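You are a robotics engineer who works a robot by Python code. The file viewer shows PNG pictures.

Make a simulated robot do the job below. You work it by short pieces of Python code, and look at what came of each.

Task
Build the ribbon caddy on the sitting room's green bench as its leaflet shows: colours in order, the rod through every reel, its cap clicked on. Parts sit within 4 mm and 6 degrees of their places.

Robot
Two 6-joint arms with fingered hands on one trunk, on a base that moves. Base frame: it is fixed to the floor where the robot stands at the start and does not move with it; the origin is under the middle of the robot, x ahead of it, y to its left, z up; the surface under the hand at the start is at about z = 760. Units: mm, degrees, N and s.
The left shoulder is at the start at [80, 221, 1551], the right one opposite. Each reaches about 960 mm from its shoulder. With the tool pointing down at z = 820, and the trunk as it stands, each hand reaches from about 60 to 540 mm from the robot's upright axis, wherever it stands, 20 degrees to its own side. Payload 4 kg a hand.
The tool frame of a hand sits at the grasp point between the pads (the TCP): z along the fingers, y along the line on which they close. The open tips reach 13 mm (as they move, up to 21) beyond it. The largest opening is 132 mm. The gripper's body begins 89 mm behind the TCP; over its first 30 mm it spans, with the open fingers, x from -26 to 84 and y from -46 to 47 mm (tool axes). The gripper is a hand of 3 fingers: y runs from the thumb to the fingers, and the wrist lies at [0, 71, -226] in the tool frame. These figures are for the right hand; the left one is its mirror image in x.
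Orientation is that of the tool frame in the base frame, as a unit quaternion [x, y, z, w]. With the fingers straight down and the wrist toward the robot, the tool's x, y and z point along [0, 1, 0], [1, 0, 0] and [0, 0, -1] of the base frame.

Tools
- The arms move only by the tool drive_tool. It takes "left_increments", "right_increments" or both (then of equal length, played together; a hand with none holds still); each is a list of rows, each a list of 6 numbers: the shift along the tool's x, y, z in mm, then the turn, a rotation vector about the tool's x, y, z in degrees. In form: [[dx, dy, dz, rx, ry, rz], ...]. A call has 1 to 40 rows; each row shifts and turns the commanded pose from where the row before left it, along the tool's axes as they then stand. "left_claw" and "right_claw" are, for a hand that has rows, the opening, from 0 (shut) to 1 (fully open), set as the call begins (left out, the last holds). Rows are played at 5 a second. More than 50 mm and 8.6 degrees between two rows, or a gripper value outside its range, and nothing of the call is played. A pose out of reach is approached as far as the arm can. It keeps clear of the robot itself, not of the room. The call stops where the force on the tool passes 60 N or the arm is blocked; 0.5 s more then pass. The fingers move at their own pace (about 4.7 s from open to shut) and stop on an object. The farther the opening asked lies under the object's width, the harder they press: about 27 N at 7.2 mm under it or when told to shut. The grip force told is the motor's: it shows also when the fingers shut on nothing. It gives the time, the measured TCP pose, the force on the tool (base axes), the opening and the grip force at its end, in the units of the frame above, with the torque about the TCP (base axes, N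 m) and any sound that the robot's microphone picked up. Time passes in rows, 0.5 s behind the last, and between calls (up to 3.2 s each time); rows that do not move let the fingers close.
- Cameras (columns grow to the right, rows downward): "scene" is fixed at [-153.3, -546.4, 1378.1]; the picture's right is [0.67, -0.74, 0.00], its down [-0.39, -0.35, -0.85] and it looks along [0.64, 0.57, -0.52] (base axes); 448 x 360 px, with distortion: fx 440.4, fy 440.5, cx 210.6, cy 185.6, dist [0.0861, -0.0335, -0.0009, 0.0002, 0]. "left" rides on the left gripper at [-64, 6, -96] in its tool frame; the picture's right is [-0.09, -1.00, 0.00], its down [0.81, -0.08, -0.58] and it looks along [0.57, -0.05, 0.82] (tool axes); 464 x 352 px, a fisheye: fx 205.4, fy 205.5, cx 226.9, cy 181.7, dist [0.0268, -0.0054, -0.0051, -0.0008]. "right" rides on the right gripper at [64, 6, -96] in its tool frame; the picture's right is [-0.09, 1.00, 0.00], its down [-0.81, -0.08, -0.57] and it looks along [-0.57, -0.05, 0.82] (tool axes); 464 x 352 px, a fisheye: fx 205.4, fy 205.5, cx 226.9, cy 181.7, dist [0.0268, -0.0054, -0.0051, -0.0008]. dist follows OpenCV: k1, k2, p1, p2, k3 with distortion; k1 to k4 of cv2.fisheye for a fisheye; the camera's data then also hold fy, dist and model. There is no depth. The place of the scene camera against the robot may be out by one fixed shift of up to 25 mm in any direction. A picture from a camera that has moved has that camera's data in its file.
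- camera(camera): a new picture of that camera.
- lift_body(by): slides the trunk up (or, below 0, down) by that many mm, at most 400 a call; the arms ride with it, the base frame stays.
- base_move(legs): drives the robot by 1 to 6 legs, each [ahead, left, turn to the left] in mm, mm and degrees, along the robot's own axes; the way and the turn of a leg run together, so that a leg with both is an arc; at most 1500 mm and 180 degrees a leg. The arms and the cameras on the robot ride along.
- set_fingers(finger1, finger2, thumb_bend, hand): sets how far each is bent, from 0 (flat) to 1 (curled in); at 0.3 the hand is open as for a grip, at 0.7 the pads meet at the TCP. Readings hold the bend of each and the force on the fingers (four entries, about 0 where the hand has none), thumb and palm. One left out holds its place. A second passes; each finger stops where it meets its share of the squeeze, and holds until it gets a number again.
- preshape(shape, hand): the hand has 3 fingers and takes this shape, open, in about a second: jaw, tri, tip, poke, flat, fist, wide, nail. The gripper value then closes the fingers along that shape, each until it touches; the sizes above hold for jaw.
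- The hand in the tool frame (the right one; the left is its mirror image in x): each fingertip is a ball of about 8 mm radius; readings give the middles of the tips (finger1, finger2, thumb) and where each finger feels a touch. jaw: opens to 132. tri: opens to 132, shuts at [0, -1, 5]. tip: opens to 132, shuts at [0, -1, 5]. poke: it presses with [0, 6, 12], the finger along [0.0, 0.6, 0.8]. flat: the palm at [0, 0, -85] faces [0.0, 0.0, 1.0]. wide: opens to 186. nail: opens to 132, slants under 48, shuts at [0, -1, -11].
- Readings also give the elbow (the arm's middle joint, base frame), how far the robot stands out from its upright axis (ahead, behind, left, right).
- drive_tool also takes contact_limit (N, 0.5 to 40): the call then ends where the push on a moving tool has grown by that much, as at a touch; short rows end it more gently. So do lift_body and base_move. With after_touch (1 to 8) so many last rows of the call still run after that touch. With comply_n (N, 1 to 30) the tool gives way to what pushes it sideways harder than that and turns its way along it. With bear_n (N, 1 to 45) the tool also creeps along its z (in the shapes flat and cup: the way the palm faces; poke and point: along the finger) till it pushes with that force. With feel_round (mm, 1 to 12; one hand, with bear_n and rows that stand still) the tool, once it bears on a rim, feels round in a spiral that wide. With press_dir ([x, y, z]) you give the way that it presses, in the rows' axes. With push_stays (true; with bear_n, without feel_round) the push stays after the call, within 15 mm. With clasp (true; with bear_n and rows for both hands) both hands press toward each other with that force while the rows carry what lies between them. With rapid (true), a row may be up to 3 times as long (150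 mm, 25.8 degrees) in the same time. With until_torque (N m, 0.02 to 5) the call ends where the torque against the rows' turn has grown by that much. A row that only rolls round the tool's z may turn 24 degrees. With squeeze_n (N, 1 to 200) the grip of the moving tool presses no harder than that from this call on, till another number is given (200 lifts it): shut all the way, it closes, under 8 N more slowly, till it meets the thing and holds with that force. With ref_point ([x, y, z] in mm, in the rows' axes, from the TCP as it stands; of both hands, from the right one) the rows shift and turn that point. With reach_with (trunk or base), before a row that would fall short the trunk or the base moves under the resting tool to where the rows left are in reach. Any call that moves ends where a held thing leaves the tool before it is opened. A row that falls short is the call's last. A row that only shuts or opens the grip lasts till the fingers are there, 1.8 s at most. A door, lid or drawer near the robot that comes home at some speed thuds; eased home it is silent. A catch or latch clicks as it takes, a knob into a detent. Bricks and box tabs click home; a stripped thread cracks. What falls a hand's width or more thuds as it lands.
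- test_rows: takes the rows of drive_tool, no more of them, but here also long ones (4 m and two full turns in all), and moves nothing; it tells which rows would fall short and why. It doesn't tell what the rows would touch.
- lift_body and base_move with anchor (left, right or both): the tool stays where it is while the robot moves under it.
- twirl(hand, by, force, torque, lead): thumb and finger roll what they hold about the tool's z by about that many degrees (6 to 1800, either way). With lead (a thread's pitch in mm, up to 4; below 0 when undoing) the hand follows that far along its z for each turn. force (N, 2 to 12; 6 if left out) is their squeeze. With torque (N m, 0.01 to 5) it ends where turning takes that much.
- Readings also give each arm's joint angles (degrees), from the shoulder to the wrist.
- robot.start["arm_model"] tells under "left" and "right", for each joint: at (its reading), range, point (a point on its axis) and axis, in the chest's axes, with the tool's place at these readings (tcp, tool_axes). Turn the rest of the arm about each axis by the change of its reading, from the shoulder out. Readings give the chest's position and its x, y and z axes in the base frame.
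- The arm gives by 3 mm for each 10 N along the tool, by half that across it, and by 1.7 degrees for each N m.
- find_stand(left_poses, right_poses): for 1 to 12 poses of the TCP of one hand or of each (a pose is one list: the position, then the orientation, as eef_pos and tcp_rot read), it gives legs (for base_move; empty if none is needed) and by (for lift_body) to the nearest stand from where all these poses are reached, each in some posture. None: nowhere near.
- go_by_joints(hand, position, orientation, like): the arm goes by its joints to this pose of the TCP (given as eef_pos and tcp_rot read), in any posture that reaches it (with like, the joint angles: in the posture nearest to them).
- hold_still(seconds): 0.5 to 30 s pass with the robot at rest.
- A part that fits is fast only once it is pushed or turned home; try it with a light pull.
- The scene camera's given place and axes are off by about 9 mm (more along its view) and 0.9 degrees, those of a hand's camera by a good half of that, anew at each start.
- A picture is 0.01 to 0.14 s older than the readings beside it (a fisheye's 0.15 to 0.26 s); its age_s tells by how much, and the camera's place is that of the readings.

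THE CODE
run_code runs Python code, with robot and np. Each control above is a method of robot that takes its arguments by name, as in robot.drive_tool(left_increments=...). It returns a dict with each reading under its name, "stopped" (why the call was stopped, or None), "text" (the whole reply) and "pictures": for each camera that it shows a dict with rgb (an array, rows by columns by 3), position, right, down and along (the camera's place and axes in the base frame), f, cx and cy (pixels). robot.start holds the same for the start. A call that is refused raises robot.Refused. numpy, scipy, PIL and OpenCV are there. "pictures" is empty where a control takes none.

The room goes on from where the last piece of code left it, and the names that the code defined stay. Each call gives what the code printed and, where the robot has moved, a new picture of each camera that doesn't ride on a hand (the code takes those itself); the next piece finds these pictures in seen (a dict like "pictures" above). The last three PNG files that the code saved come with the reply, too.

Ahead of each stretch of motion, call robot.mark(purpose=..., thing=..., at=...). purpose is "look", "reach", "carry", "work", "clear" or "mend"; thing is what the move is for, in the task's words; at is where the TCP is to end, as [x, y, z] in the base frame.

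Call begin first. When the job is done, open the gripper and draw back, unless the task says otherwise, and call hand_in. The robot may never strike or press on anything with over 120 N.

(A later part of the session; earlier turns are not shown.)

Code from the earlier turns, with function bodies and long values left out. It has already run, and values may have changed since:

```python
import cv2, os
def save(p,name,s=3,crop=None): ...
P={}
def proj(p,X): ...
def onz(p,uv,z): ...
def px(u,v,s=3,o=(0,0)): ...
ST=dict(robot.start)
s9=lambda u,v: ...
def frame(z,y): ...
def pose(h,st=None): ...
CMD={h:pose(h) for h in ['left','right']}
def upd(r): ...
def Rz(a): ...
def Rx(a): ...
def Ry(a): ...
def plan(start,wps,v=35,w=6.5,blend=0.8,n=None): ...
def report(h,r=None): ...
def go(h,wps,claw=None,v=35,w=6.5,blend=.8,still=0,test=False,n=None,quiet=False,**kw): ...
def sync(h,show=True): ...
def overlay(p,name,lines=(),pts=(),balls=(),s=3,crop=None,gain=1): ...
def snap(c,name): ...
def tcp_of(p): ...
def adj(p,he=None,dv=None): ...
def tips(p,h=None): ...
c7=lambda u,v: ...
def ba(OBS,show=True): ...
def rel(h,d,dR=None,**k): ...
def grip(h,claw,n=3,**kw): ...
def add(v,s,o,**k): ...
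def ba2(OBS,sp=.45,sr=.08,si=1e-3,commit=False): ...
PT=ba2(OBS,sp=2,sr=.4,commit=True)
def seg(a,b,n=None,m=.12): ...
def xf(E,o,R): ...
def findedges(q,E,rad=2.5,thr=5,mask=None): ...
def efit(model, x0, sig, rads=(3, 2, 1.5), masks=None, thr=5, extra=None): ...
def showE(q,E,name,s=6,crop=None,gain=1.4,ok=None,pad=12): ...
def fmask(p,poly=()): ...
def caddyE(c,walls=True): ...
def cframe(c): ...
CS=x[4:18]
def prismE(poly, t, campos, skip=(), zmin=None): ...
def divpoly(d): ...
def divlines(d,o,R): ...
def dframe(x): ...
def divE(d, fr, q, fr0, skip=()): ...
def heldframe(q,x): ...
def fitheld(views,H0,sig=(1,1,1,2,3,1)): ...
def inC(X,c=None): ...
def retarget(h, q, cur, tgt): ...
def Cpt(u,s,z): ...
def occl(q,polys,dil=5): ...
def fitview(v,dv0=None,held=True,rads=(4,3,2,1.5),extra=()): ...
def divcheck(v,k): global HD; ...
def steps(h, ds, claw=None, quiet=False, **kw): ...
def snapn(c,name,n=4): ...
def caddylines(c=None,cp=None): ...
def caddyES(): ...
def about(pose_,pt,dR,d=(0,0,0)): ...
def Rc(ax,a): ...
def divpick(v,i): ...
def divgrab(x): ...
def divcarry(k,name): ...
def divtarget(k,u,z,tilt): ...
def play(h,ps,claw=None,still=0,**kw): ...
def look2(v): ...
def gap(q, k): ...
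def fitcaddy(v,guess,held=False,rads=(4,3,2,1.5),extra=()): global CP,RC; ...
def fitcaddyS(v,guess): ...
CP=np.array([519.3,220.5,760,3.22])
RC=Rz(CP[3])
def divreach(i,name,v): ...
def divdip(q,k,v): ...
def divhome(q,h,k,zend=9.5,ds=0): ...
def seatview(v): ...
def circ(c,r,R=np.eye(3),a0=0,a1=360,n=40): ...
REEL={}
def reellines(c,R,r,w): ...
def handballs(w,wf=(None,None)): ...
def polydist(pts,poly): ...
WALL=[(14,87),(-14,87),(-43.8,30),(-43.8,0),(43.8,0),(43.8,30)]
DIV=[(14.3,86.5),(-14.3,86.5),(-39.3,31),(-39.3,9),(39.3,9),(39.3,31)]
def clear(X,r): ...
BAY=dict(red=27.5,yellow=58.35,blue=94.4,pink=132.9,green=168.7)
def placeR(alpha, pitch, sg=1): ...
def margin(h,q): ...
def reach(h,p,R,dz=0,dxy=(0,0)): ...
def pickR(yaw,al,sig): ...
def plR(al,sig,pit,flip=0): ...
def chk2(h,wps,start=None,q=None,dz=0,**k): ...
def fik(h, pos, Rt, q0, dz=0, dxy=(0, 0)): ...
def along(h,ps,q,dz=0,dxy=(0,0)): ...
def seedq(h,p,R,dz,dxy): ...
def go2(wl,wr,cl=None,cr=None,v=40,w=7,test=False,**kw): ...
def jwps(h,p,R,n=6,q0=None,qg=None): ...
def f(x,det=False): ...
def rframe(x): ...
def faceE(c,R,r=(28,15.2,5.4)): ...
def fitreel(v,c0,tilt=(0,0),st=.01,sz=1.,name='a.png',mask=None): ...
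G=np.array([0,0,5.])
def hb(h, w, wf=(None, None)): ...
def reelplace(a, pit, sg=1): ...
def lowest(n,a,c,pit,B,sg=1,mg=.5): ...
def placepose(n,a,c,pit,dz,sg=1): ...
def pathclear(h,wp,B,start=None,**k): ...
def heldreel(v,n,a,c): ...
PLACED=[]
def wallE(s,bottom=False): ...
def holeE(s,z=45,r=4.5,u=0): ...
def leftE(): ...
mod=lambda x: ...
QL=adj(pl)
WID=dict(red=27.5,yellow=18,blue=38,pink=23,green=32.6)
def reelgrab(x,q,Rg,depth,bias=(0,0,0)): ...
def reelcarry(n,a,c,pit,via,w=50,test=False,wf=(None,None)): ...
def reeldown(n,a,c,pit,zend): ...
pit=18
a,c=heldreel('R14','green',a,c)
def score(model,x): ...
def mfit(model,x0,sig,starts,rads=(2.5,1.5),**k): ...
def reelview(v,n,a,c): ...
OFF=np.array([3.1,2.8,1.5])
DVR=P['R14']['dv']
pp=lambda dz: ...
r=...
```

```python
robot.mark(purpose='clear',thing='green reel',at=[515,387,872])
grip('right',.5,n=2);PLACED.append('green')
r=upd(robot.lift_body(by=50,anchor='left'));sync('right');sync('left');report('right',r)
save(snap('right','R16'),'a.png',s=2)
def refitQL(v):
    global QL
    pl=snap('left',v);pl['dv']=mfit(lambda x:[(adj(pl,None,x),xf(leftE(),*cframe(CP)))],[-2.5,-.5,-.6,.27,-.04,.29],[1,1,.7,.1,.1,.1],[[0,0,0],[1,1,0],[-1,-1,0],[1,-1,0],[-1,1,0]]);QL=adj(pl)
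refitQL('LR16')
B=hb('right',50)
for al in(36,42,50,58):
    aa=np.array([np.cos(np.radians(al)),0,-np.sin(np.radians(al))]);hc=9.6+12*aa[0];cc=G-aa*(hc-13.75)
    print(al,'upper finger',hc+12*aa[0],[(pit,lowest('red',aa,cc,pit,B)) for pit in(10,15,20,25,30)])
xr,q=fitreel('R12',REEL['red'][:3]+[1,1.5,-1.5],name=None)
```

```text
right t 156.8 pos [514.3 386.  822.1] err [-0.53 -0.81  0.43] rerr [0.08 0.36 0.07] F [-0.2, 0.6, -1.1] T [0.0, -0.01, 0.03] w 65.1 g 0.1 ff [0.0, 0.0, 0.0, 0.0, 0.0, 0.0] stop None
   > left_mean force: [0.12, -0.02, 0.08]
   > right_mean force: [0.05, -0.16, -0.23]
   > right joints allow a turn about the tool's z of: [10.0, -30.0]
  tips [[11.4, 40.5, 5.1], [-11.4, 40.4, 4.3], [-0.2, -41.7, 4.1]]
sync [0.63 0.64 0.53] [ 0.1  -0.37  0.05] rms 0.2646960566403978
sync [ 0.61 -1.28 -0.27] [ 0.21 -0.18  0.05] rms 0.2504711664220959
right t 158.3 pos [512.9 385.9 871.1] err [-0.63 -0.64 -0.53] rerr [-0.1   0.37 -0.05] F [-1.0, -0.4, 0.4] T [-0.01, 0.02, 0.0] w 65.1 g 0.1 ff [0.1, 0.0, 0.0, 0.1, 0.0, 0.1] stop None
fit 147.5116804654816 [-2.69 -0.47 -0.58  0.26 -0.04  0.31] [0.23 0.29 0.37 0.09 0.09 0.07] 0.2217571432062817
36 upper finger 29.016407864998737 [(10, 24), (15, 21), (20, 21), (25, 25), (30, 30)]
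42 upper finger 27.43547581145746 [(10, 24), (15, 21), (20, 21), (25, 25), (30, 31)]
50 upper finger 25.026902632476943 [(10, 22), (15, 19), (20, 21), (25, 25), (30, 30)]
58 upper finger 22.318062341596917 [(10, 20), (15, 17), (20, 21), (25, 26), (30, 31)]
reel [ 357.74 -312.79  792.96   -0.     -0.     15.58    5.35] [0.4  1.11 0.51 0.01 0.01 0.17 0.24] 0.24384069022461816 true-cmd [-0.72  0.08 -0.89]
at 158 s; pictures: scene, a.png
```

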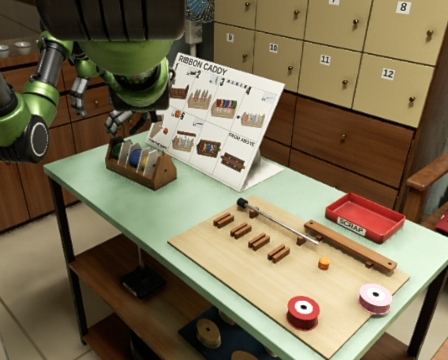

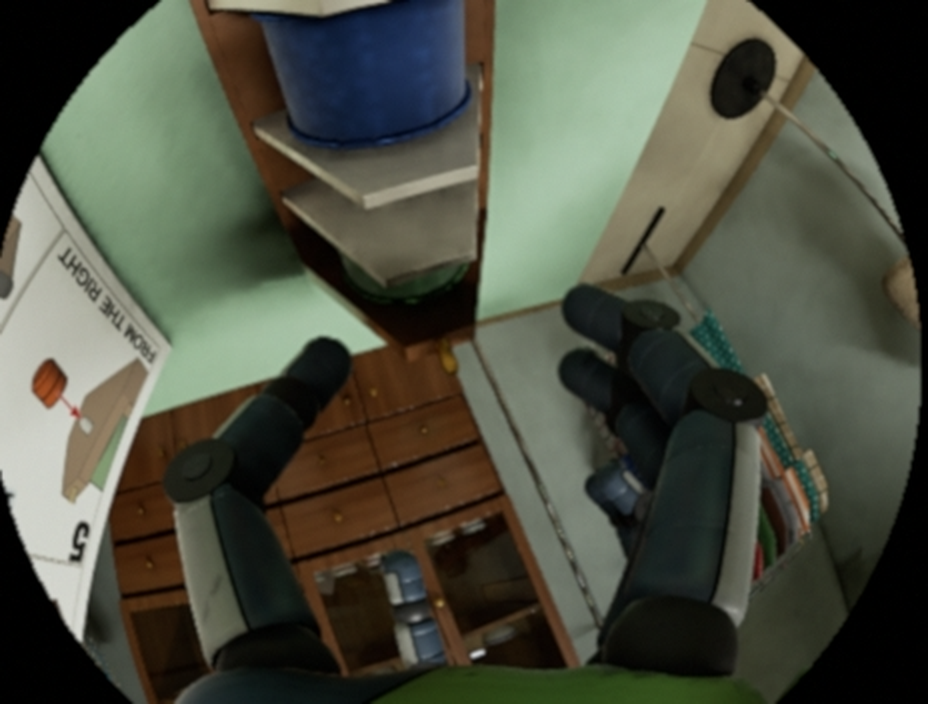

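```python
p0,R0_=CMD['right'];best=None
for yaw in(120,130,140,150,160):
    Rg=pickR(yaw,56,1);cg=xr[:3]-[0,0,10.5]-Rg@G
    wp=[(p0+[0,-5,25],R0_,20),(p0+RC@[-10,-170,45],R0_),(cg+[0,0,45]-Rg[:,2]*45,Rg),(cg+[0,0,8]-Rg[:,2]*35,Rg,20)]
    al=along('right',plan(CMD['right'],wp+[(cg,Rg)]),ST['right_joint angles']);print(yaw,al)
    if best is None or al[1]>best[0]:best=(al[1],yaw,Rg,cg,wp)
_,yaw,Rg,cg,wp=best
cl=pathclear('right',[(k[0]-OFF,k[1]) for k in wp],hb('right',66),start=(p0-OFF,R0_));print(cl);assert cl[0]>3
robot.mark(purpose='reach',thing='red reel',at=[float(k) for k in cg])
go('right',wp,claw=.56,v=45,w=7.5)
snap('right','R17');x,q=fitreel('R17',xr[:3],sz=2);save(P['R17'],'b.png',s=2)
```

```text
120 (array([  -4.95,   -3.72,    0.  ,  101.21,  -51.03, -101.46, -136.77]), np.float64(0.058499733661733444))
130 (array([  -7.22,   -7.01,    0.  ,  104.54,  -50.73,  -95.51, -141.67]), np.float64(3.476318848458135))
140 (array([  -9.09,  -10.57,    0.  ,  107.9 ,  -49.87,  -89.17, -146.65]), np.float64(6.814798438172048))
150 (array([ -10.45,  -14.36,    0.  ,  111.21,  -48.4 ,  -82.34, -151.89]), np.float64(9.99177037009082))
160 (array([ -11.1 ,  -18.3 ,    0.  ,  114.36,  -46.19,  -74.96, -157.7 ]), np.float64(7.586210994970372))
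(np.float64(24.193869401618322), np.float64(41.62284773792953))
right t 163.8 pos [ 367.5 -292.8  824.9] err [-1.42  0.62  1.28] rerr [-0.13  0.03  0.01] F [0.6, -0.1, 0.3] T [0.0, 0.0, 0.04] w 72.9 g 0.2 ff [0.0, 0.0, 0.0, 0.0, 0.1, 0.1] stop None
   > right joints allow a turn about the tool's z of: [50.0, -10.0]
reel [ 356.7  -308.69  792.42    0.     -0.     15.45    5.67] [0.05 0.06 0.28 0.01 0.01 0.07 0.11] 0.1228775046136007 true-cmd [-0.44  0.54  0.4 ]
at 164 s; pictures: scene, a.png, b.png
```

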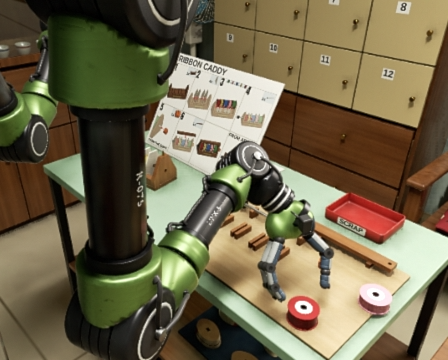

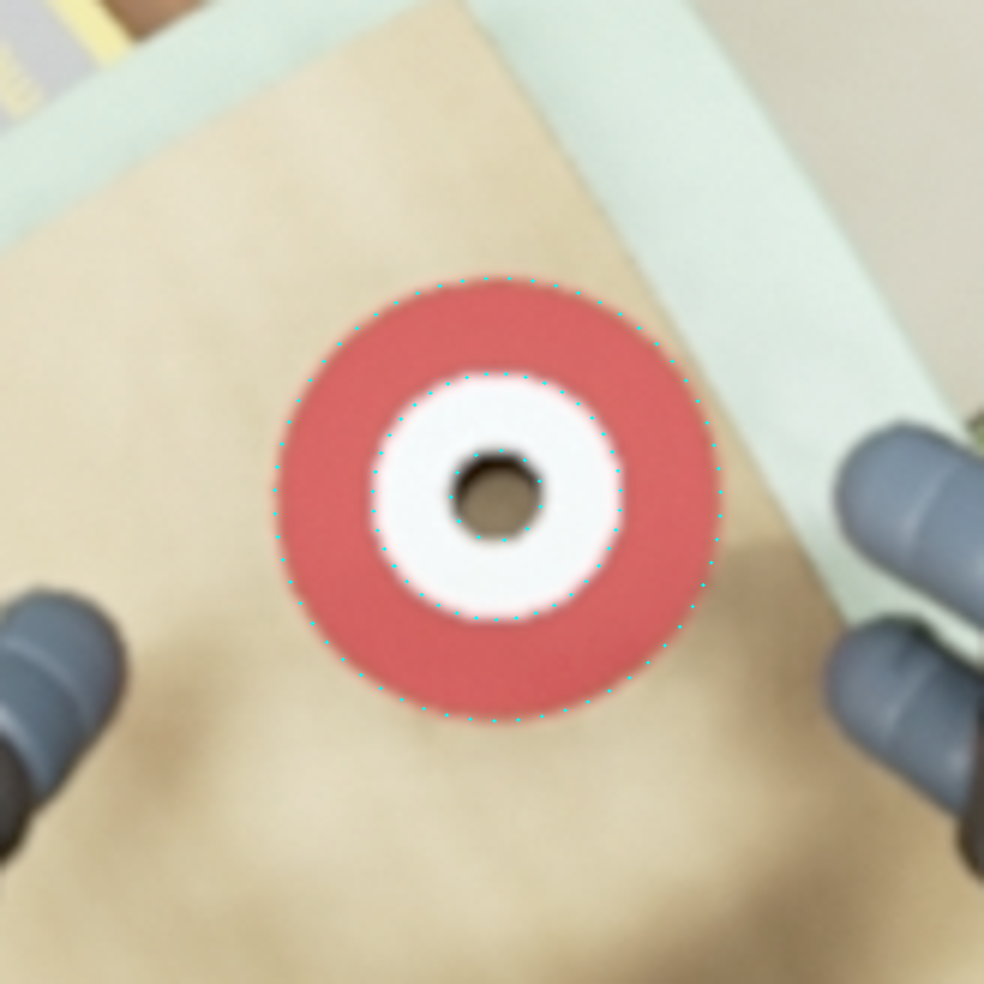

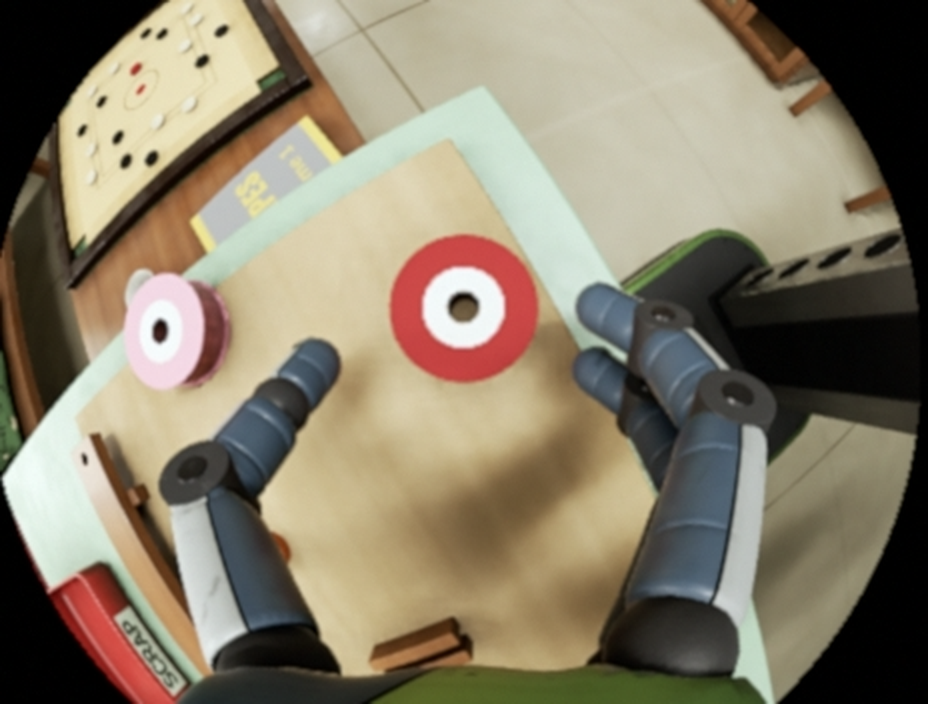

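```python
reelgrab(x,q,Rg,9.5);grip('right',0,squeeze_n=12)
a=Rg.T@[0,0,1];c=G-a*(13.75-9.5)-[0,0,1.5];a,c=heldreel('R18','red',a,c);print(a,c,[(pit,lowest('red',a,c,pit,hb('right',ST['right_grip_width']))) for pit in(10,13,15,18,20)])
if min(ST['right_finger forces'][:2])>3:
    pit=15;pp=reelcarry('red',a,c,pit,[])
    a,c=heldreel('R19','red',a,c);q=reelview('R19','red',a,c)
```

```text
right t 165.4 pos [ 358.8 -306.7  787.6] err [ 0.4  -0.05  0.81] rerr [-0.16  0.02 -0.09] F [-0.4, 0.2, -0.7] T [0.01, 0.0, 0.04] w 72.7 g 0.0 ff [0.0, 0.1, 0.1, 0.0, 0.1, 0.1] stop None
   > right joints allow a turn about the tool's z of: [60.0, -20.0]
right t 167.1 pos [ 358.1 -307.8  788.4] err [-0.3  -1.15  1.61] rerr [-0.09  0.18 -0.04] F [-1.5, -0.6, 0.9] T [0.0, 0.02, 0.03] w 51.6 g 12.3 ff [8.1, 2.5, 0.0, 0.0, 8.8, 0.0] stop None
   > left_mean force: [-0.17, 0.05, 0.28]
   > right_mean force: [-1.21, 0.23, -0.11]
   > right_touch: [[10.0, 31.4, 3.6], [-15.5, 36.9, 11.1], [0.0, -22.3, 3.3]]
   > right joints allow a turn about the tool's z of: [60.0, -20.0]
  tips [[12.6, 35.9, 5.1], [-12.1, 37.7, 4.6], [-0.2, -29.8, 3.4]]
in hand [ 1.17  3.82 -0.11 -0.47  0.46] 0.2249293711836398
[ 0.55  0.01 -0.83] [-1.11  3.71  6.98] [(10, 27), (13, 25), (15, 24), (18, 22), (20, 21)]
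at 167 s; pictures: scene
```

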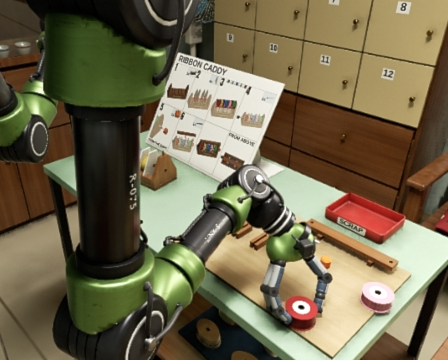

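```python
steps('right',[[0,0,1.5],[0,0,1.5],[0,0,0],[0,0,0]],claw=0)
WID.update(red=26.5,pink=22)
a,c=heldreel('R18b','red',a,c);print(ST['right_fingertips'],a,c,[(pit,lowest('red',a,c,pit,hb('right',ST['right_grip_width']))) for pit in(10,13,15,18,20)])
save(P['R18b'],'a.png',s=2)
```

```text
right t 168.0 pos [ 358.6 -306.8  789.6] err [ 0.2  -0.15 -0.19] rerr [ 0.02 -0.01 -0.01] F [-0.8, -0.1, -1.1] T [0.03, 0.0, -0.01] w 51.0 g 12.2 ff [8.5, 1.6, 0.0, 0.0, 10.0, 0.1] stop None
   > left_mean force: [0.44, 0.03, -0.32]
   > right_mean force: [-0.3, -0.28, -0.28]
   > right_touch: [[9.4, 30.0, 3.6], [-10.1, 30.6, 7.8], [-0.3, -23.3, 3.6]]
   > right joints allow a turn about the tool's z of: [60.0, -20.0]
in hand [ 0.07 -0.14 -0.5  -0.04  1.36] 0.2430306028985864
[[12.6, 35.9, 5.1], [-11.8, 37.1, 4.5], [-0.2, -29.8, 3.4]] [ 0.53  0.01 -0.85] [-0.77  3.55  6.65] [(10, 27), (13, 25), (15, 24), (18, 22), (20, 21)]
at 168 s; pictures: scene, a.png
```

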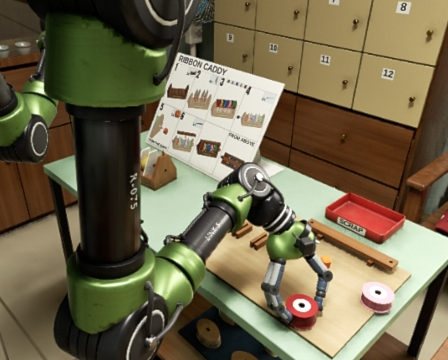

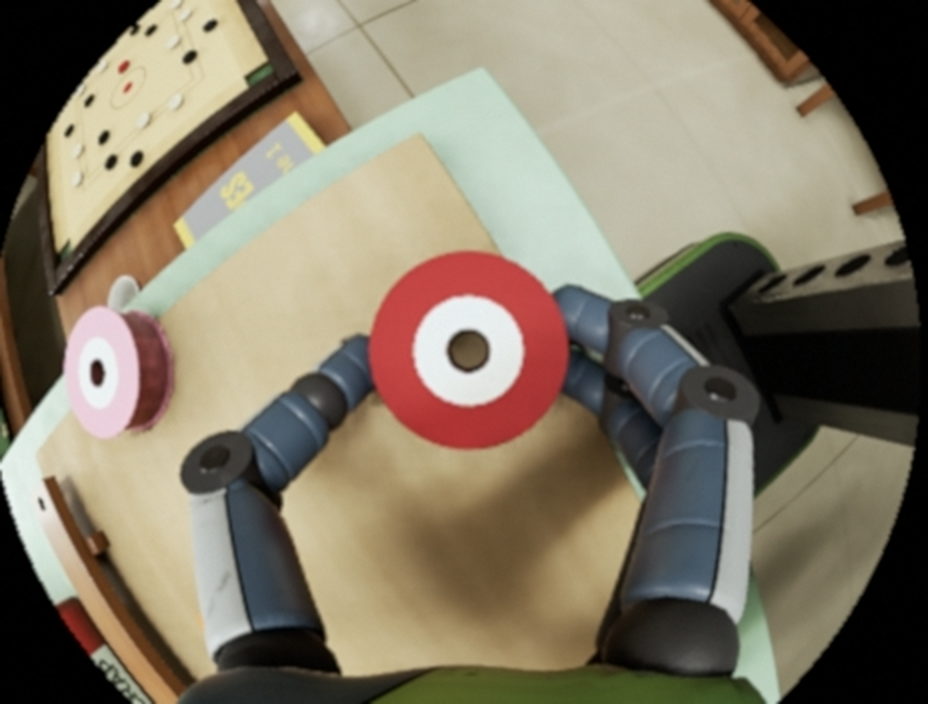

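```python
pit=18;pp=reelcarry('red',a,c,pit,[])
a,c=heldreel('R19','red',a,c);q=reelview('R19','red',a,c)
Bs=hb('right',51);Bs[:63,1]+=3.3*np.clip((Bs[:63,2]+92)/97,0,1);print([(pit,lowest('red',a,c,pit,Bs)) for pit in(10,13,15,18,20)])
```

```text
(np.float64(26.61958048615089), np.float64(12.559290224762776)) (array([ -32.2 ,   20.92,    0.  ,   65.58,   32.23,  -39.62, -137.09]), np.float64(16.48102924894468))
right t 172.4 pos [526.4 246.6 881.9] err [ 0.89  1.6  -1.23] rerr [-0.39  0.15  0.17] F [-0.7, -0.1, -0.3] T [0.03, -0.01, 0.01] w 50.8 g 12.0 ff [8.5, 1.7, 0.0, 0.0, 10.1, 0.0] stop None
   > right_touch: [[9.7, 29.7, 4.5], [-10.8, 31.0, 6.7], [0.1, -24.7, 3.4]]
   > right joints allow a turn about the tool's z of: [150.0, -20.0]
in hand [ 0.39 -0.15 -0.4   0.59 -3.87] 0.1367902242506109
fit 67.2923677071555 [-1.6  -1.32 -1.49 -0.04 -0.09 -0.22] [0.13 0.48 0.13 0.08 0.08 0.06] 0.3972871521673314
reel against its seat [ 2.49  1.72 75.43] axis [-0.01 -1.   -0.06] cmd-true [1.01 0.38 1.78]
fit 75.54738949046865 [ 1.29 -3.37 75.04] [0.13 0.97 0.47] 0.2571133809051582
reel by left [ 1.29 -3.37 75.04]
[(10, 19), (13, 17), (15, 16), (18, 15), (20, 17)]
at 172 s; pictures: scene, a.png, b.png
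```

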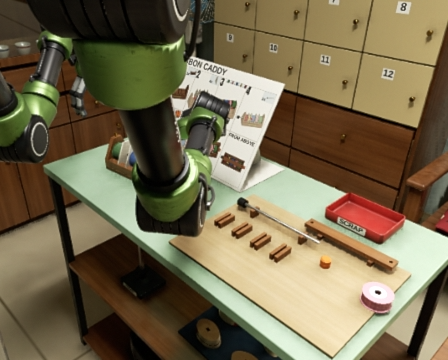

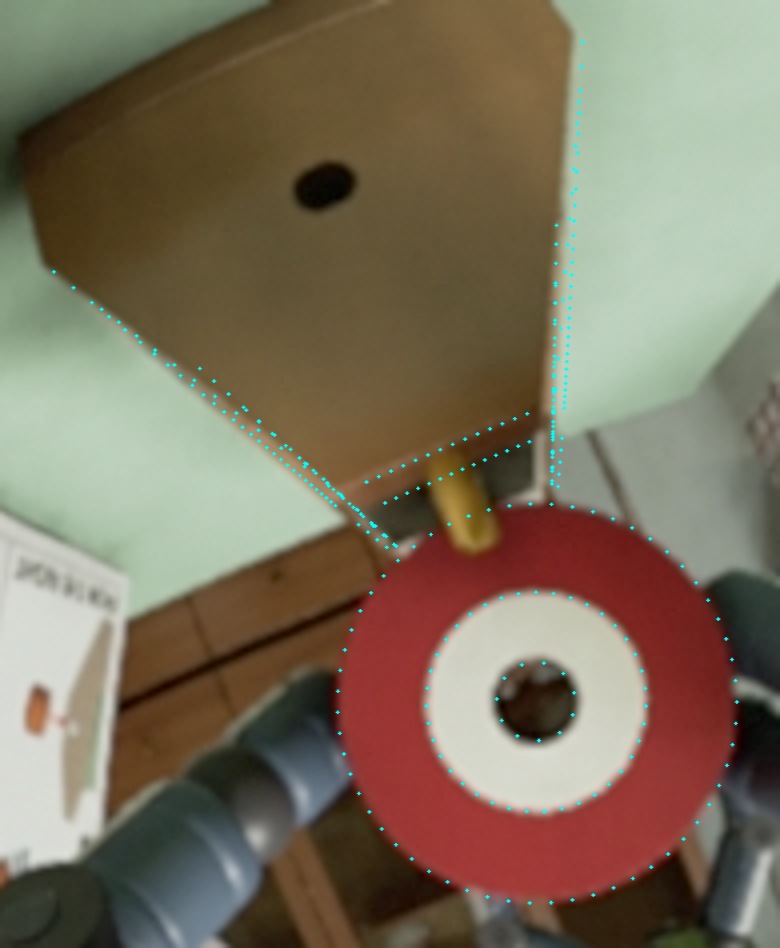

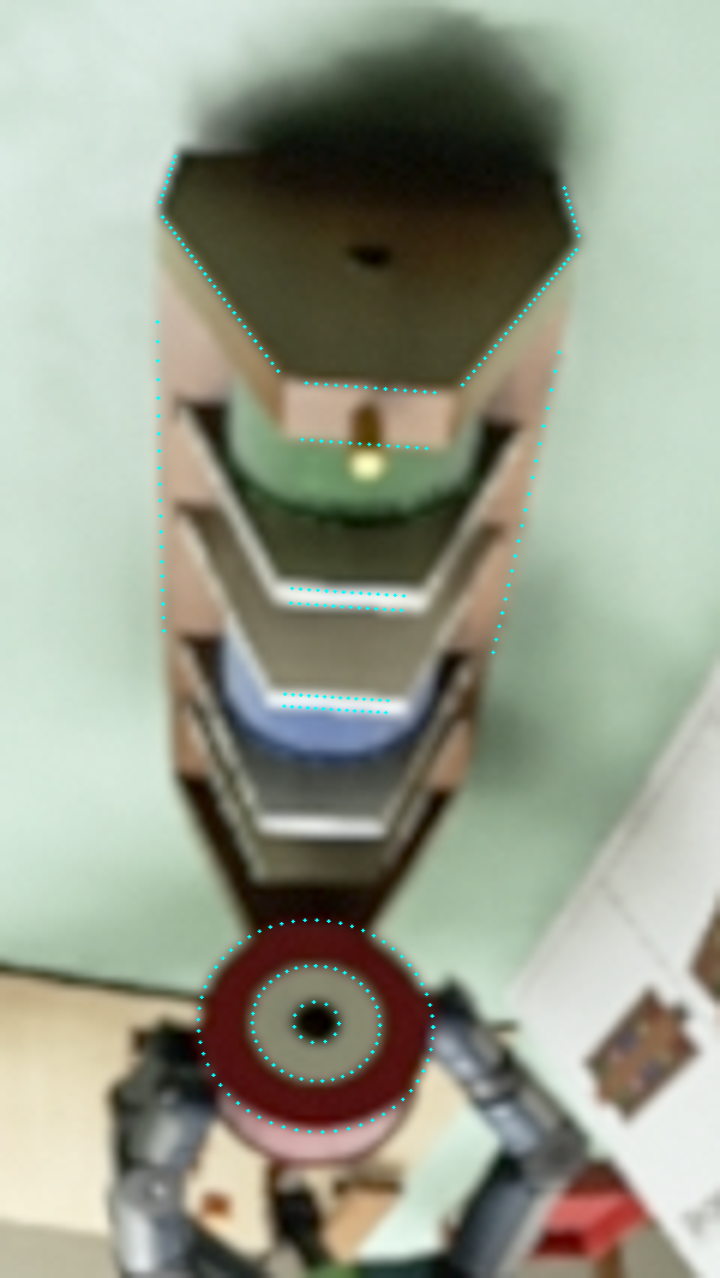

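```python
def wallview(v):
    p=P[v];E=xf(np.r_[wallE(0,True),holeE(0,44.4,4.75)],*cframe(CP))
    p['dv']=mfit(lambda x:[(adj(p,None,x),E)],DVR,[1.5,1.5,1.,.15,.15,.15],[[0,0,0],[0,2,0],[0,-2,0],[1.5,0,0],[-1.5,0,0]],rads=(4,2.5,1.5));q=adj(p);showE(q,E,'a.png',s=4);print('cmd-true',p['cmd'][0]-q['T'][0]);return q
q=wallview('R19');o,R=q['T'];print(inC(o+R@c)-[0,BAY['red'],45])
def jointreel(q,v,n,a,c):
    o,R=q['T'];ql=dict(QL);ql['rgb']=P['L'+v]['rgb'];F=R@frame(a,R.T@[0,0,1])
    def md(x):
        Fx=F@Rx(x[3])@Ry(x[4]);cc=o+R@c+x[:3];ax=Fx[:,2];c2=cc+x[6:9]
        return [(q,faceE(cc+ax*x[5]/2,Fx,r=(28,15.25,5.75))),(ql,np.r_[faceE(c2-ax*x[5]/2,Fx),circ(c2+ax*x[5]/2,28,Fx,a0=45,a1=135,n=25)])]
    x=mfit(md,[0,0,0,0,0,WID[n],0,0,0],[1,1,1,3,3,1,.5,.5,.5],[[0,0,0],[0,0,0,3],[0,0,0,-3],[0,0,0,0,0,0,0,-2,0],[0,0,0,0,0,0,0,2,0]]);showE(*md(x)[1],'b.png',s=8)
    ax=(F@Rx(x[3])@Ry(x[4]))[:,2];print('reel',inC(o+R@c+x[:3])-[0,BAY[n],45],RC.T@ax);return R.T@ax,c+R.T@(x[:3]+x[6:9]/2)
a2,c2=jointreel(q,'R19','red',a,c)
```

```text
fit 56.67544292617357 [-2.15 -2.17 -0.4   0.12 -0.05 -0.37] [0.16 0.3  0.12 0.13 0.1  0.14] 0.2638255295376662
cmd-true [1.56 1.23 0.69]
[ 1.91  0.92 76.53]
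fit 163.60718796570902 [-0.04 -0.96 -0.26 -1.05  0.46 24.18 -0.56 -0.38 -0.24] [0.1  0.29 0.09 0.56 0.67 0.54 0.24 0.45 0.26] 0.2334883157157725
reel [ 1.82 -0.03 76.27] [-0.01 -1.   -0.05]
at 172 s; pictures: a.png, b.png
```

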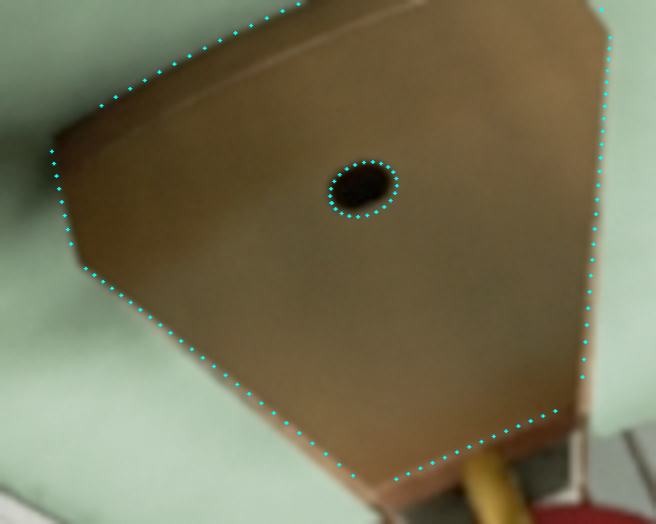

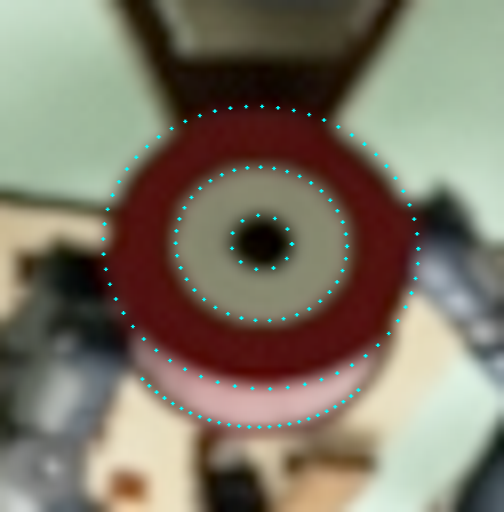

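```python
OFF=np.array([1.8,1.4,.9]);a,c=a2,c2
r=reeldown('red',a,c,pit,15)
save(snap('right','R20'),'a.png',s=2);save(snap('left','LR20'),'b.png',s=4,crop=(140,130,300,340))
```

```text
right t 176.0 pos [525.1 245.7 821.8] err [ 0.86  0.31 -0.59] rerr [-0.28  0.08 -0.14] F [-0.6, 0.5, -0.2] T [-0.03, 0.02, 0.01] w 50.5 g 12.2 ff [8.6, 1.3, 0.0, 0.0, 9.9, 0.1] stop None
   > right_touch: [[9.9, 30.0, 3.7], [-9.7, 30.7, 5.8], [0.3, -24.3, 3.2]]
   > right joints allow a turn about the tool's z of: [110.0, -20.0]
reel over seat [ 0.88  0.26 14.39]
at 176 s; pictures: scene, a.png, b.png
```

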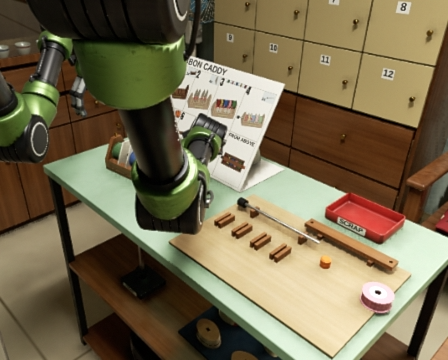

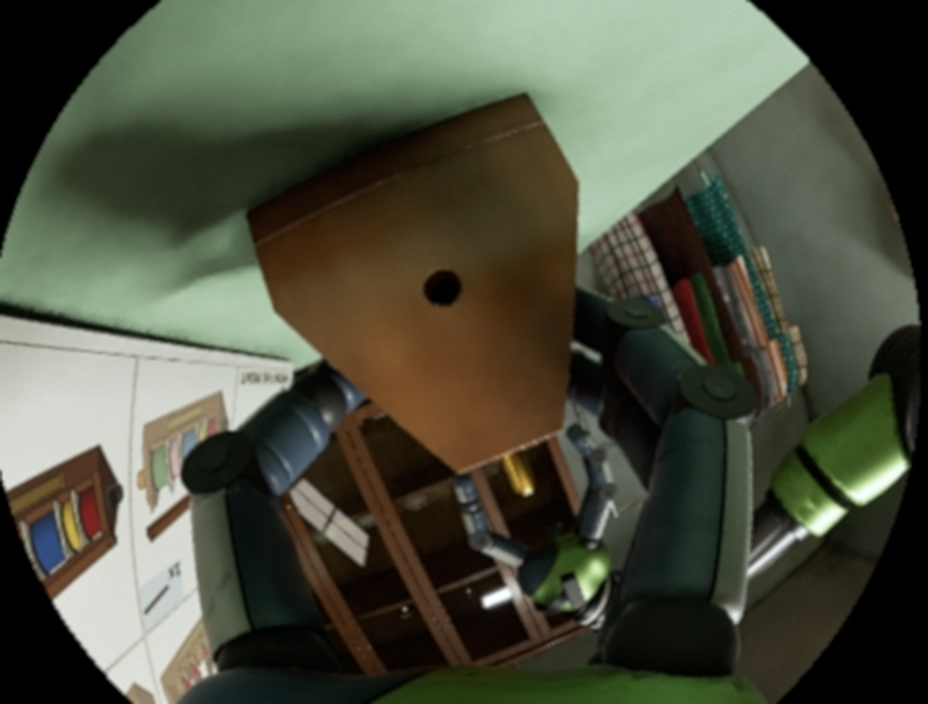

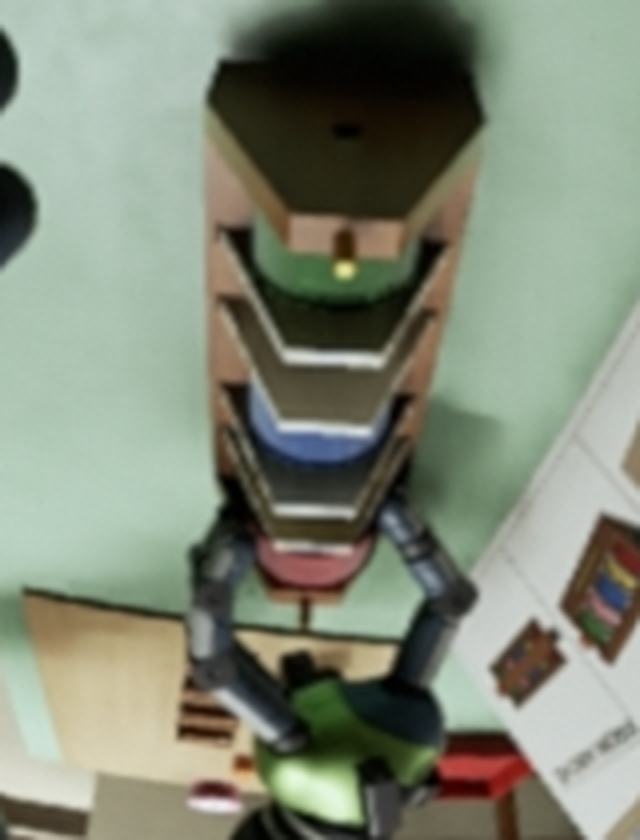

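```python
robot.mark(purpose='clear',thing='red reel',at=[520,200,885])
grip('right',.56,n=2);PLACED.append('red')
S2=adj(snapn('scene','S40'));S1=adj(P['scene0'])
sh={}
for n,uv,z in[('pink',px(1127,883),788),('cap',s9(1118,722),783.5),('h1',s9(1003,385),789.5),('h2',px(1169,790),789),('knob',s9(375,200),788),('rodtip',s9(1060,572),788.5)]:
    u,v=np.round(uv).astype(int);A=np.float32(S1['rgb']).mean(2);Bm=np.float32(S2['rgb']).mean(2)
    t=cv2.resize(A[v-7:v+8,u-7:u+8],None,fx=8,fy=8,interpolation=cv2.INTER_CUBIC);w_=cv2.resize(Bm[v-13:v+14,u-13:u+14],None,fx=8,fy=8,interpolation=cv2.INTER_CUBIC)
    d=np.array(cv2.minMaxLoc(cv2.matchTemplate(w_,t,cv2.TM_CCOEFF_NORMED))[3])/8-6;sh[n]=onz(S2,uv+d,z)-onz(S1,uv,z);print(n,d,sh[n])
WID['pink']=21
pk=REEL['pink'][:3]+sh['pink']+[1,3,-1];cap=PT['cap']+sh['cap']
pl_=np.array([-12,67,1.5]);pl_/=np.linalg.norm(pl_);G2=np.array([-6,-.5,4.3])
def pinchR(yaw,al):
    a=np.array([np.cos(np.radians(al)),0,-np.sin(np.radians(al))]);a-=pl_*(a@pl_);a/=np.linalg.norm(a)
    d=Rz(yaw)[:,0];z=np.array([0,0,1.]);return np.stack([z,d,np.cross(z,d)],1)@np.stack([a,pl_,np.cross(a,pl_)],1).T,a
for al in(24,28,32,36):
    R_,aa=pinchR(145,al);print(al,[[(pit,lowest('pink',aa,G2,pit,hb('right',51,(wf,None)))) for pit in(0,8,15,22)] for wf in(75,100)])
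for al in(28,32):
  for yaw in(130,140,150,160):
    R_,aa=pinchR(yaw,al);tg=pk-[0,0,10]-R_@G2;B=hb('right',75);X=tg+B[:,:3]@R_.T
    p0,R0_=CMD['right'];wp=[(p0+RC@[0,-10,45],R0_,20),(p0+RC@[-10,-90,75],R0_),(tg+[0,0,55]-R_[:,2]*40,R_),(tg+[0,0,15]-R_[:,2]*35,R_,20)]
    print(al,yaw,'cap',(np.linalg.norm(X-(cap-[0,0,8]),axis=1)-B[:,3]-13).min(),'bar',(np.hypot(np.maximum(0,566-X[:,0]),np.maximum(0,X[:,2]-790))-B[:,3]).min(),'low',(X[:,2]-B[:,3]).min(),along('right',plan(CMD['right'],wp+[(tg,R_)]),ST['right_joint angles']))
```

```text
right t 177.4 pos [525.1 245.7 821.8] err [ 0.86  0.31 -0.59] rerr [-0.28  0.08 -0.14] F [0.2, 0.2, -0.4] T [0.0, 0.03, 0.03] w 73.5 g 0.1 ff [0.0, 0.1, 0.1, 0.1, 0.1, 0.0] stop None
   > left_mean force: [-0.15, 0.15, 0.03]
   > right_mean force: [0.16, 0.07, -0.11]
   > right joints allow a turn about the tool's z of: [110.0, -20.0]
  tips [[12.4, 43.5, 5.6], [-11.5, 45.1, 4.6], [0.2, -45.4, 4.1]]
pink [ 2.25 -1.88] [ 7.4  -0.94  0.  ]
cap [ 2.  -1.5] [ 6.97 -0.62  0.  ]
h1 [ 0.38 -1.  ] [4.01 1.43 0.  ]
h2 [ 1.12 -1.88] [7.08 0.71 0.  ]
knob [0.75 0.38] [-0.08 -2.42  0.  ]
rodtip [ 1.12 -1.38] [5.8  0.67 0.  ]
24 [[(0, 4), (8, 3), (15, 7), (22, 11)], [(0, 0), (8, 3), (15, 7), (22, 11)]]
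28 [[(0, 7), (8, 3), (15, 8), (22, 11)], [(0, 7), (8, 3), (15, 8), (22, 11)]]
32 [[(0, 17), (8, 9), (15, 8), (22, 12)], [(0, 17), (8, 9), (15, 8), (22, 12)]]
36 [[(0, 27), (8, 22), (15, 19), (22, 18)], [(0, 27), (8, 22), (15, 19), (22, 18)]]
28 130 cap 35.40503844987654 bar -0.5290671167478553 low 767.1486604095312 (array([  -0.85,   24.92,    0.  ,   51.73,  -61.26,  -89.55, -153.64]), np.float64(7.392995006344819))
28 140 cap 29.848821143489552 bar -1.0151764488222828 low 767.1486604095312 (array([  -2.82,   18.43,    0.  ,   61.67,  -62.5 ,  -84.22, -160.39]), np.float64(2.311364052164919))
28 150 cap 19.717600338882058 bar -0.7019327721610562 low 767.1486604095312 (array([  -4.35,   12.32,    0.  ,   70.29,  -62.8 ,  -77.92, -166.52]), np.float64(-3.26295027200473))
28 160 cap 13.182046304126999 bar 0.9447070772144883 low 767.1486604095312 (array([  -5.31,    6.42,    0.  ,   77.92,  -62.22,  -70.73, -172.41]), np.float64(-8.96406614781759))
32 130 cap 39.64292185028862 bar 3.043926920732444 low 766.887981672038 (array([  -0.19,   22.45,    0.  ,   57.94,  -58.85,  -88.86, -154.76]), np.float64(7.93388915177411))
32 140 cap 36.379857021950805 bar 2.165608780490473 low 766.887981672038 (array([  -2.  ,   16.6 ,    0.  ,   66.63,  -59.55,  -83.33, -161.35]), np.float64(2.057645464828397))
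32 150 cap 26.73323845876127 bar 2.2244350251695106 low 766.887981672038 (array([  -3.36,   10.92,    0.  ,   74.44,  -59.32,  -77.  , -167.63]), np.float64(-3.9313105342861263))
32 160 cap 21.434078890677533 bar 3.8433294495458075 low 766.887981672038 (array([  -4.13,    5.38,    0.  ,   81.48,  -58.13,  -69.88, -173.93]), np.float64(-9.88856798485267))
at 177 s; pictures: scene
```

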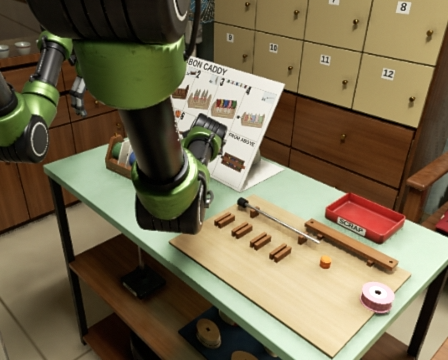

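```python
Rg,ag=pinchR(130,31);tg=pk-[0,0,10]-Rg@G2
p0,R0_=CMD['right'];wp=[(p0+RC@[0,-10,45],R0_,20),(p0+RC@[-10,-90,75],R0_),(tg+[0,0,55]-Rg[:,2]*35,Rg),(tg+[0,0,18]-Rg[:,2]*25,Rg,20)]
cl=pathclear('right',[(k[0]-OFF,k[1]) for k in wp],hb('right',73),start=(p0-OFF,R0_));print(cl);assert cl[0]>3
robot.mark(purpose='reach',thing='pink reel',at=[float(k) for k in tg])
go('right',wp,claw=.54,v=45,w=7.5)
snap('right','R21');x,q=fitreel('R21',pk,sz=2)
tg=x[:3]-[0,0,9.5]-Rg@G2;B=hb('right',71);bl=[(tg+Rg@b[:3],b[3]) for b in B[[0,21,42,48,52,55]]]
overlay(q,'b.png',balls=bl,gain=1.3);overlay(adj(snapn('scene','S41')),'c.png',balls=tips(P['R21']),s=6,crop=(270,170,440,340));
print([b[0] for b in bl])
```

```text
(np.float64(8.879402794214625), np.float64(37.17128389925131))
right t 182.4 pos [ 505.1 -373.4  817.5] err [0.92 0.17 1.57] rerr [-0.33  0.11  0.02] F [-0.2, 0.1, 0.7] T [0.0, 0.03, 0.0] w 70.5 g 0.1 ff [0.0, 0.0, 0.0, 0.0, 0.1, 0.0] stop None
   > right joints allow a turn about the tool's z of: [50.0, -10.0]
reel [ 485.4  -388.39  786.25   -0.      0.     15.07    5.49] [0.15 0.1  0.31 0.01 0.01 0.07 0.11] 0.12796812982701541 true-cmd [0.71 0.35 0.36]
[array([ 449.95, -366.38,  798.55]), array([ 456.67, -355.22,  778.4 ]), array([ 514.21, -422.13,  774.82]), array([ 529.16, -417.44,  782.4 ]), array([ 544.14, -410.46,  791.27]), array([ 559.13, -403.47,  800.15])]
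at 182 s; pictures: scene, a.png, b.png, c.png
```

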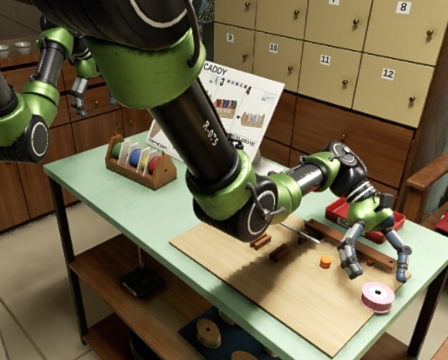

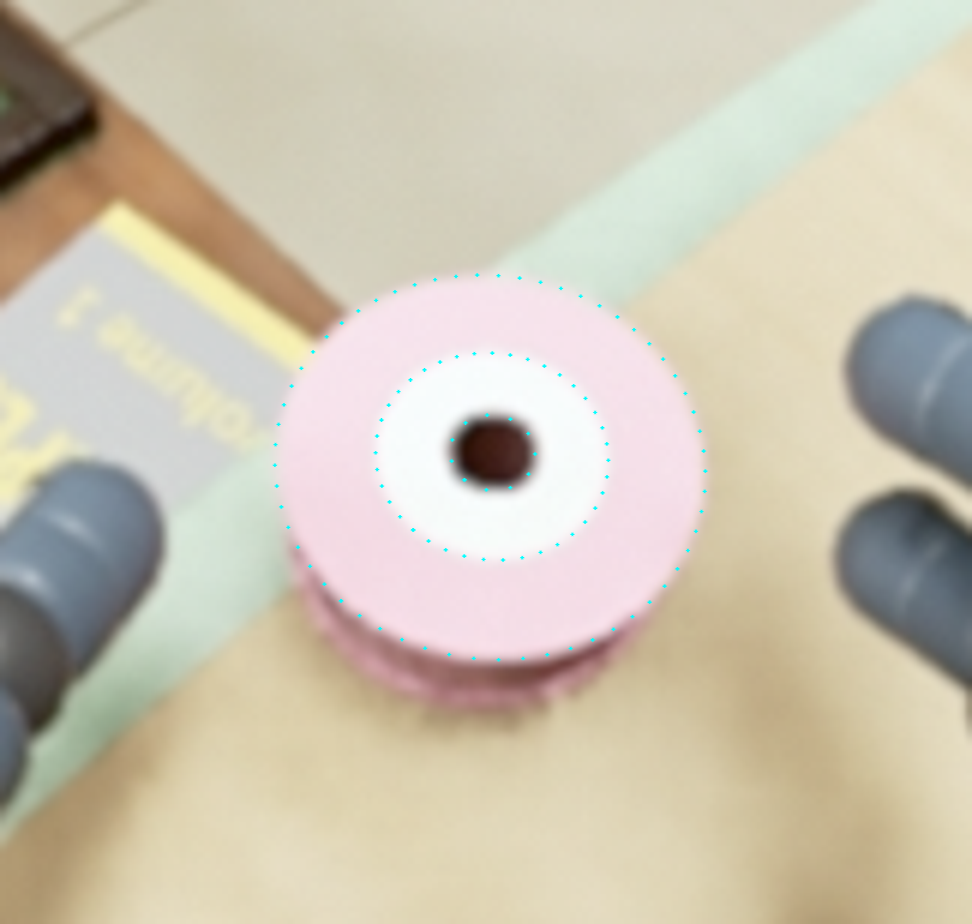

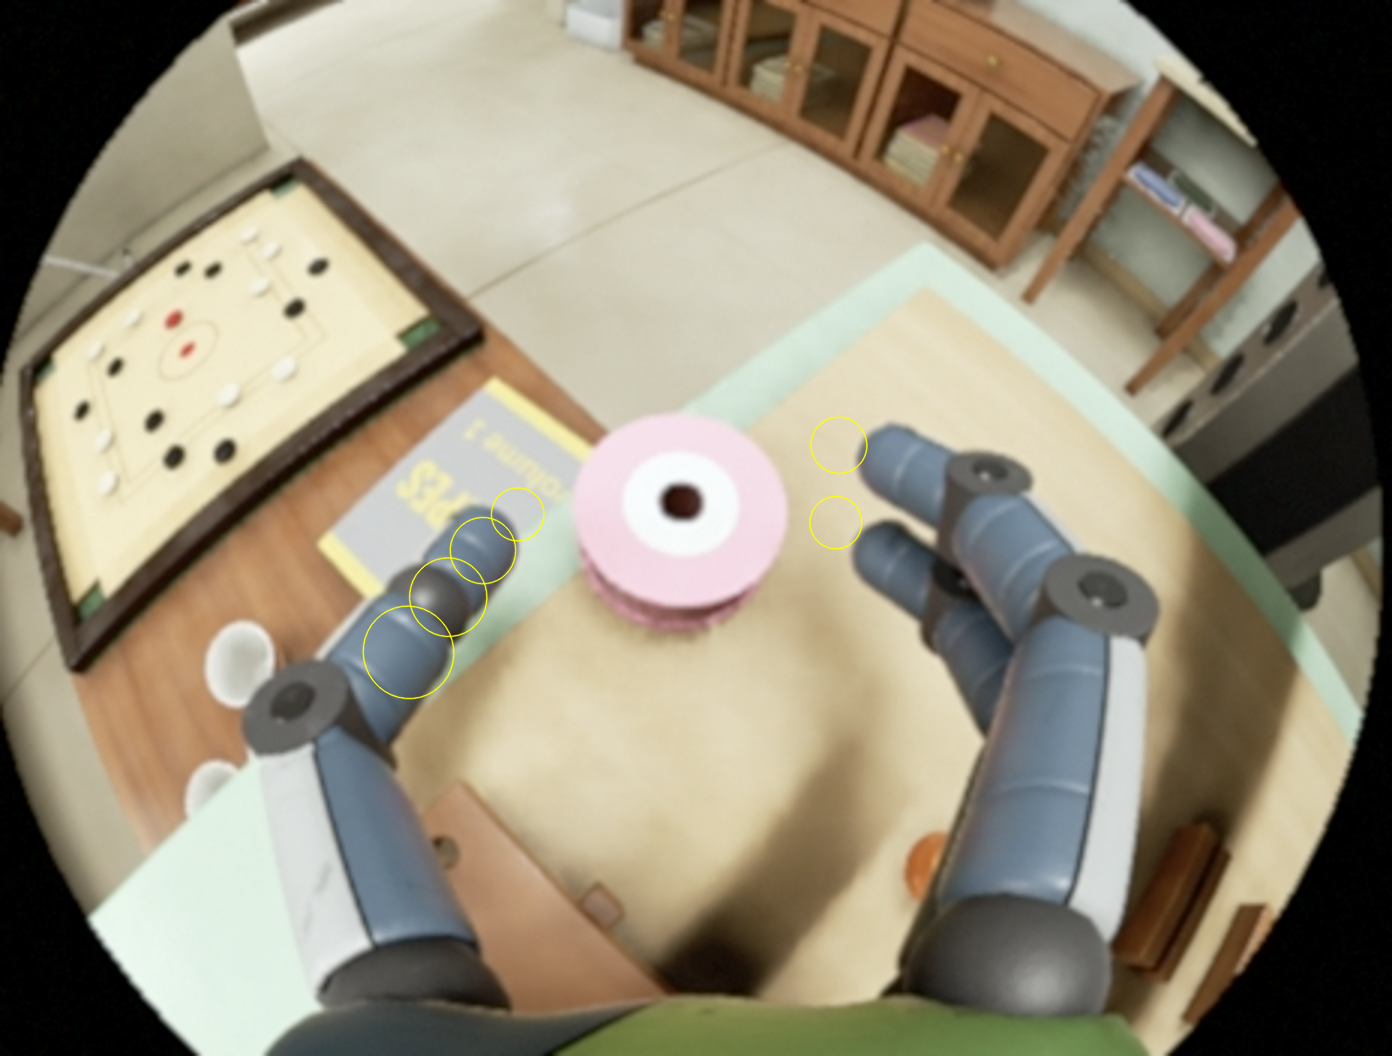

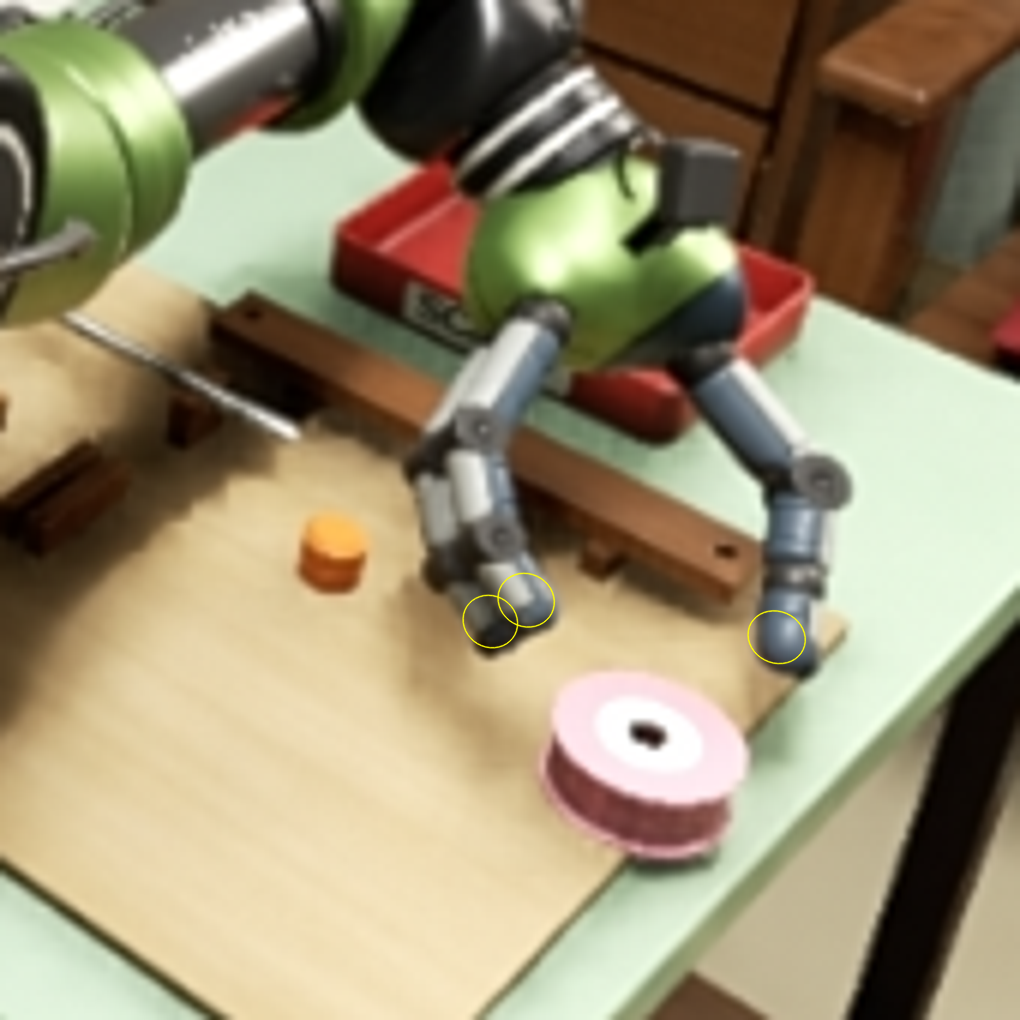

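```python
tg=x[:3]-(q['T'][0]-q['cmd'][0])*.7-[0,0,9]-Rg@G2
r=go('right',[(tg-Rg[:,2]*8+[0,0,6],Rg,8),(tg,Rg,4)],blend=.5,contact_limit=3,squeeze_n=14)
if not r['stopped']:
    r=upd(robot.set_fingers(hand='right',finger2=.572,thumb_bend=.572));report('right',r);print(ST['right_fingertips'],ST['right_bend'])
a=ag.copy();c=G2-a*1.5;a,c=heldreel('R22','pink',a,c);print(a,ag,c);save(P['R22'],'a.png',s=2)
overlay(adj(snapn('scene','S42')),'c.png',s=8,crop=(320,230,440,340));
```

```text
right t 184.8 pos [ 485.3 -389.5  784.4] err [-0.46 -0.72  0.05] rerr [ 0.01  0.19 -0.09] F [0.8, 0.4, -0.8] T [0.03, -0.03, -0.06] w 70.5 g 0.0 ff [0.0, 0.0, 0.0, 0.0, 0.1, 0.0] stop None
   > right joints allow a turn about the tool's z of: [40.0, -10.0]
right t 186.2 pos [ 485.5 -389.5  784.6] err [-0.26 -0.72  0.25] rerr [ 0.01  0.19 -0.09] F [-0.2, 0.3, 0.7] T [0.05, 0.01, 0.02] w 58.0 g 5.8 ff [0.0, 6.0, 0.0, 0.1, 6.0, 0.0] stop None
   > left_mean force: [-0.03, 0.17, -0.18]
   > right_mean force: [0.07, 0.07, 0.37]
   > right_touch: [-, [-11.2, 32.1, 6.8], [-1.4, -22.0, 4.5]]
[[12.0, 43.1, 5.4], [-11.3, 37.5, 5.4], [-1.0, -29.4, 3.4]] [0.48, 0.52, 0.57]
in hand [ 2.43  5.76 -1.92 -1.3  -0.33] 0.18875173890947505
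[ 0.84  0.18 -0.51] [ 0.84  0.16 -0.52] [-4.83  4.79  3.08]
at 186 s; pictures: scene, a.png, c.png
```

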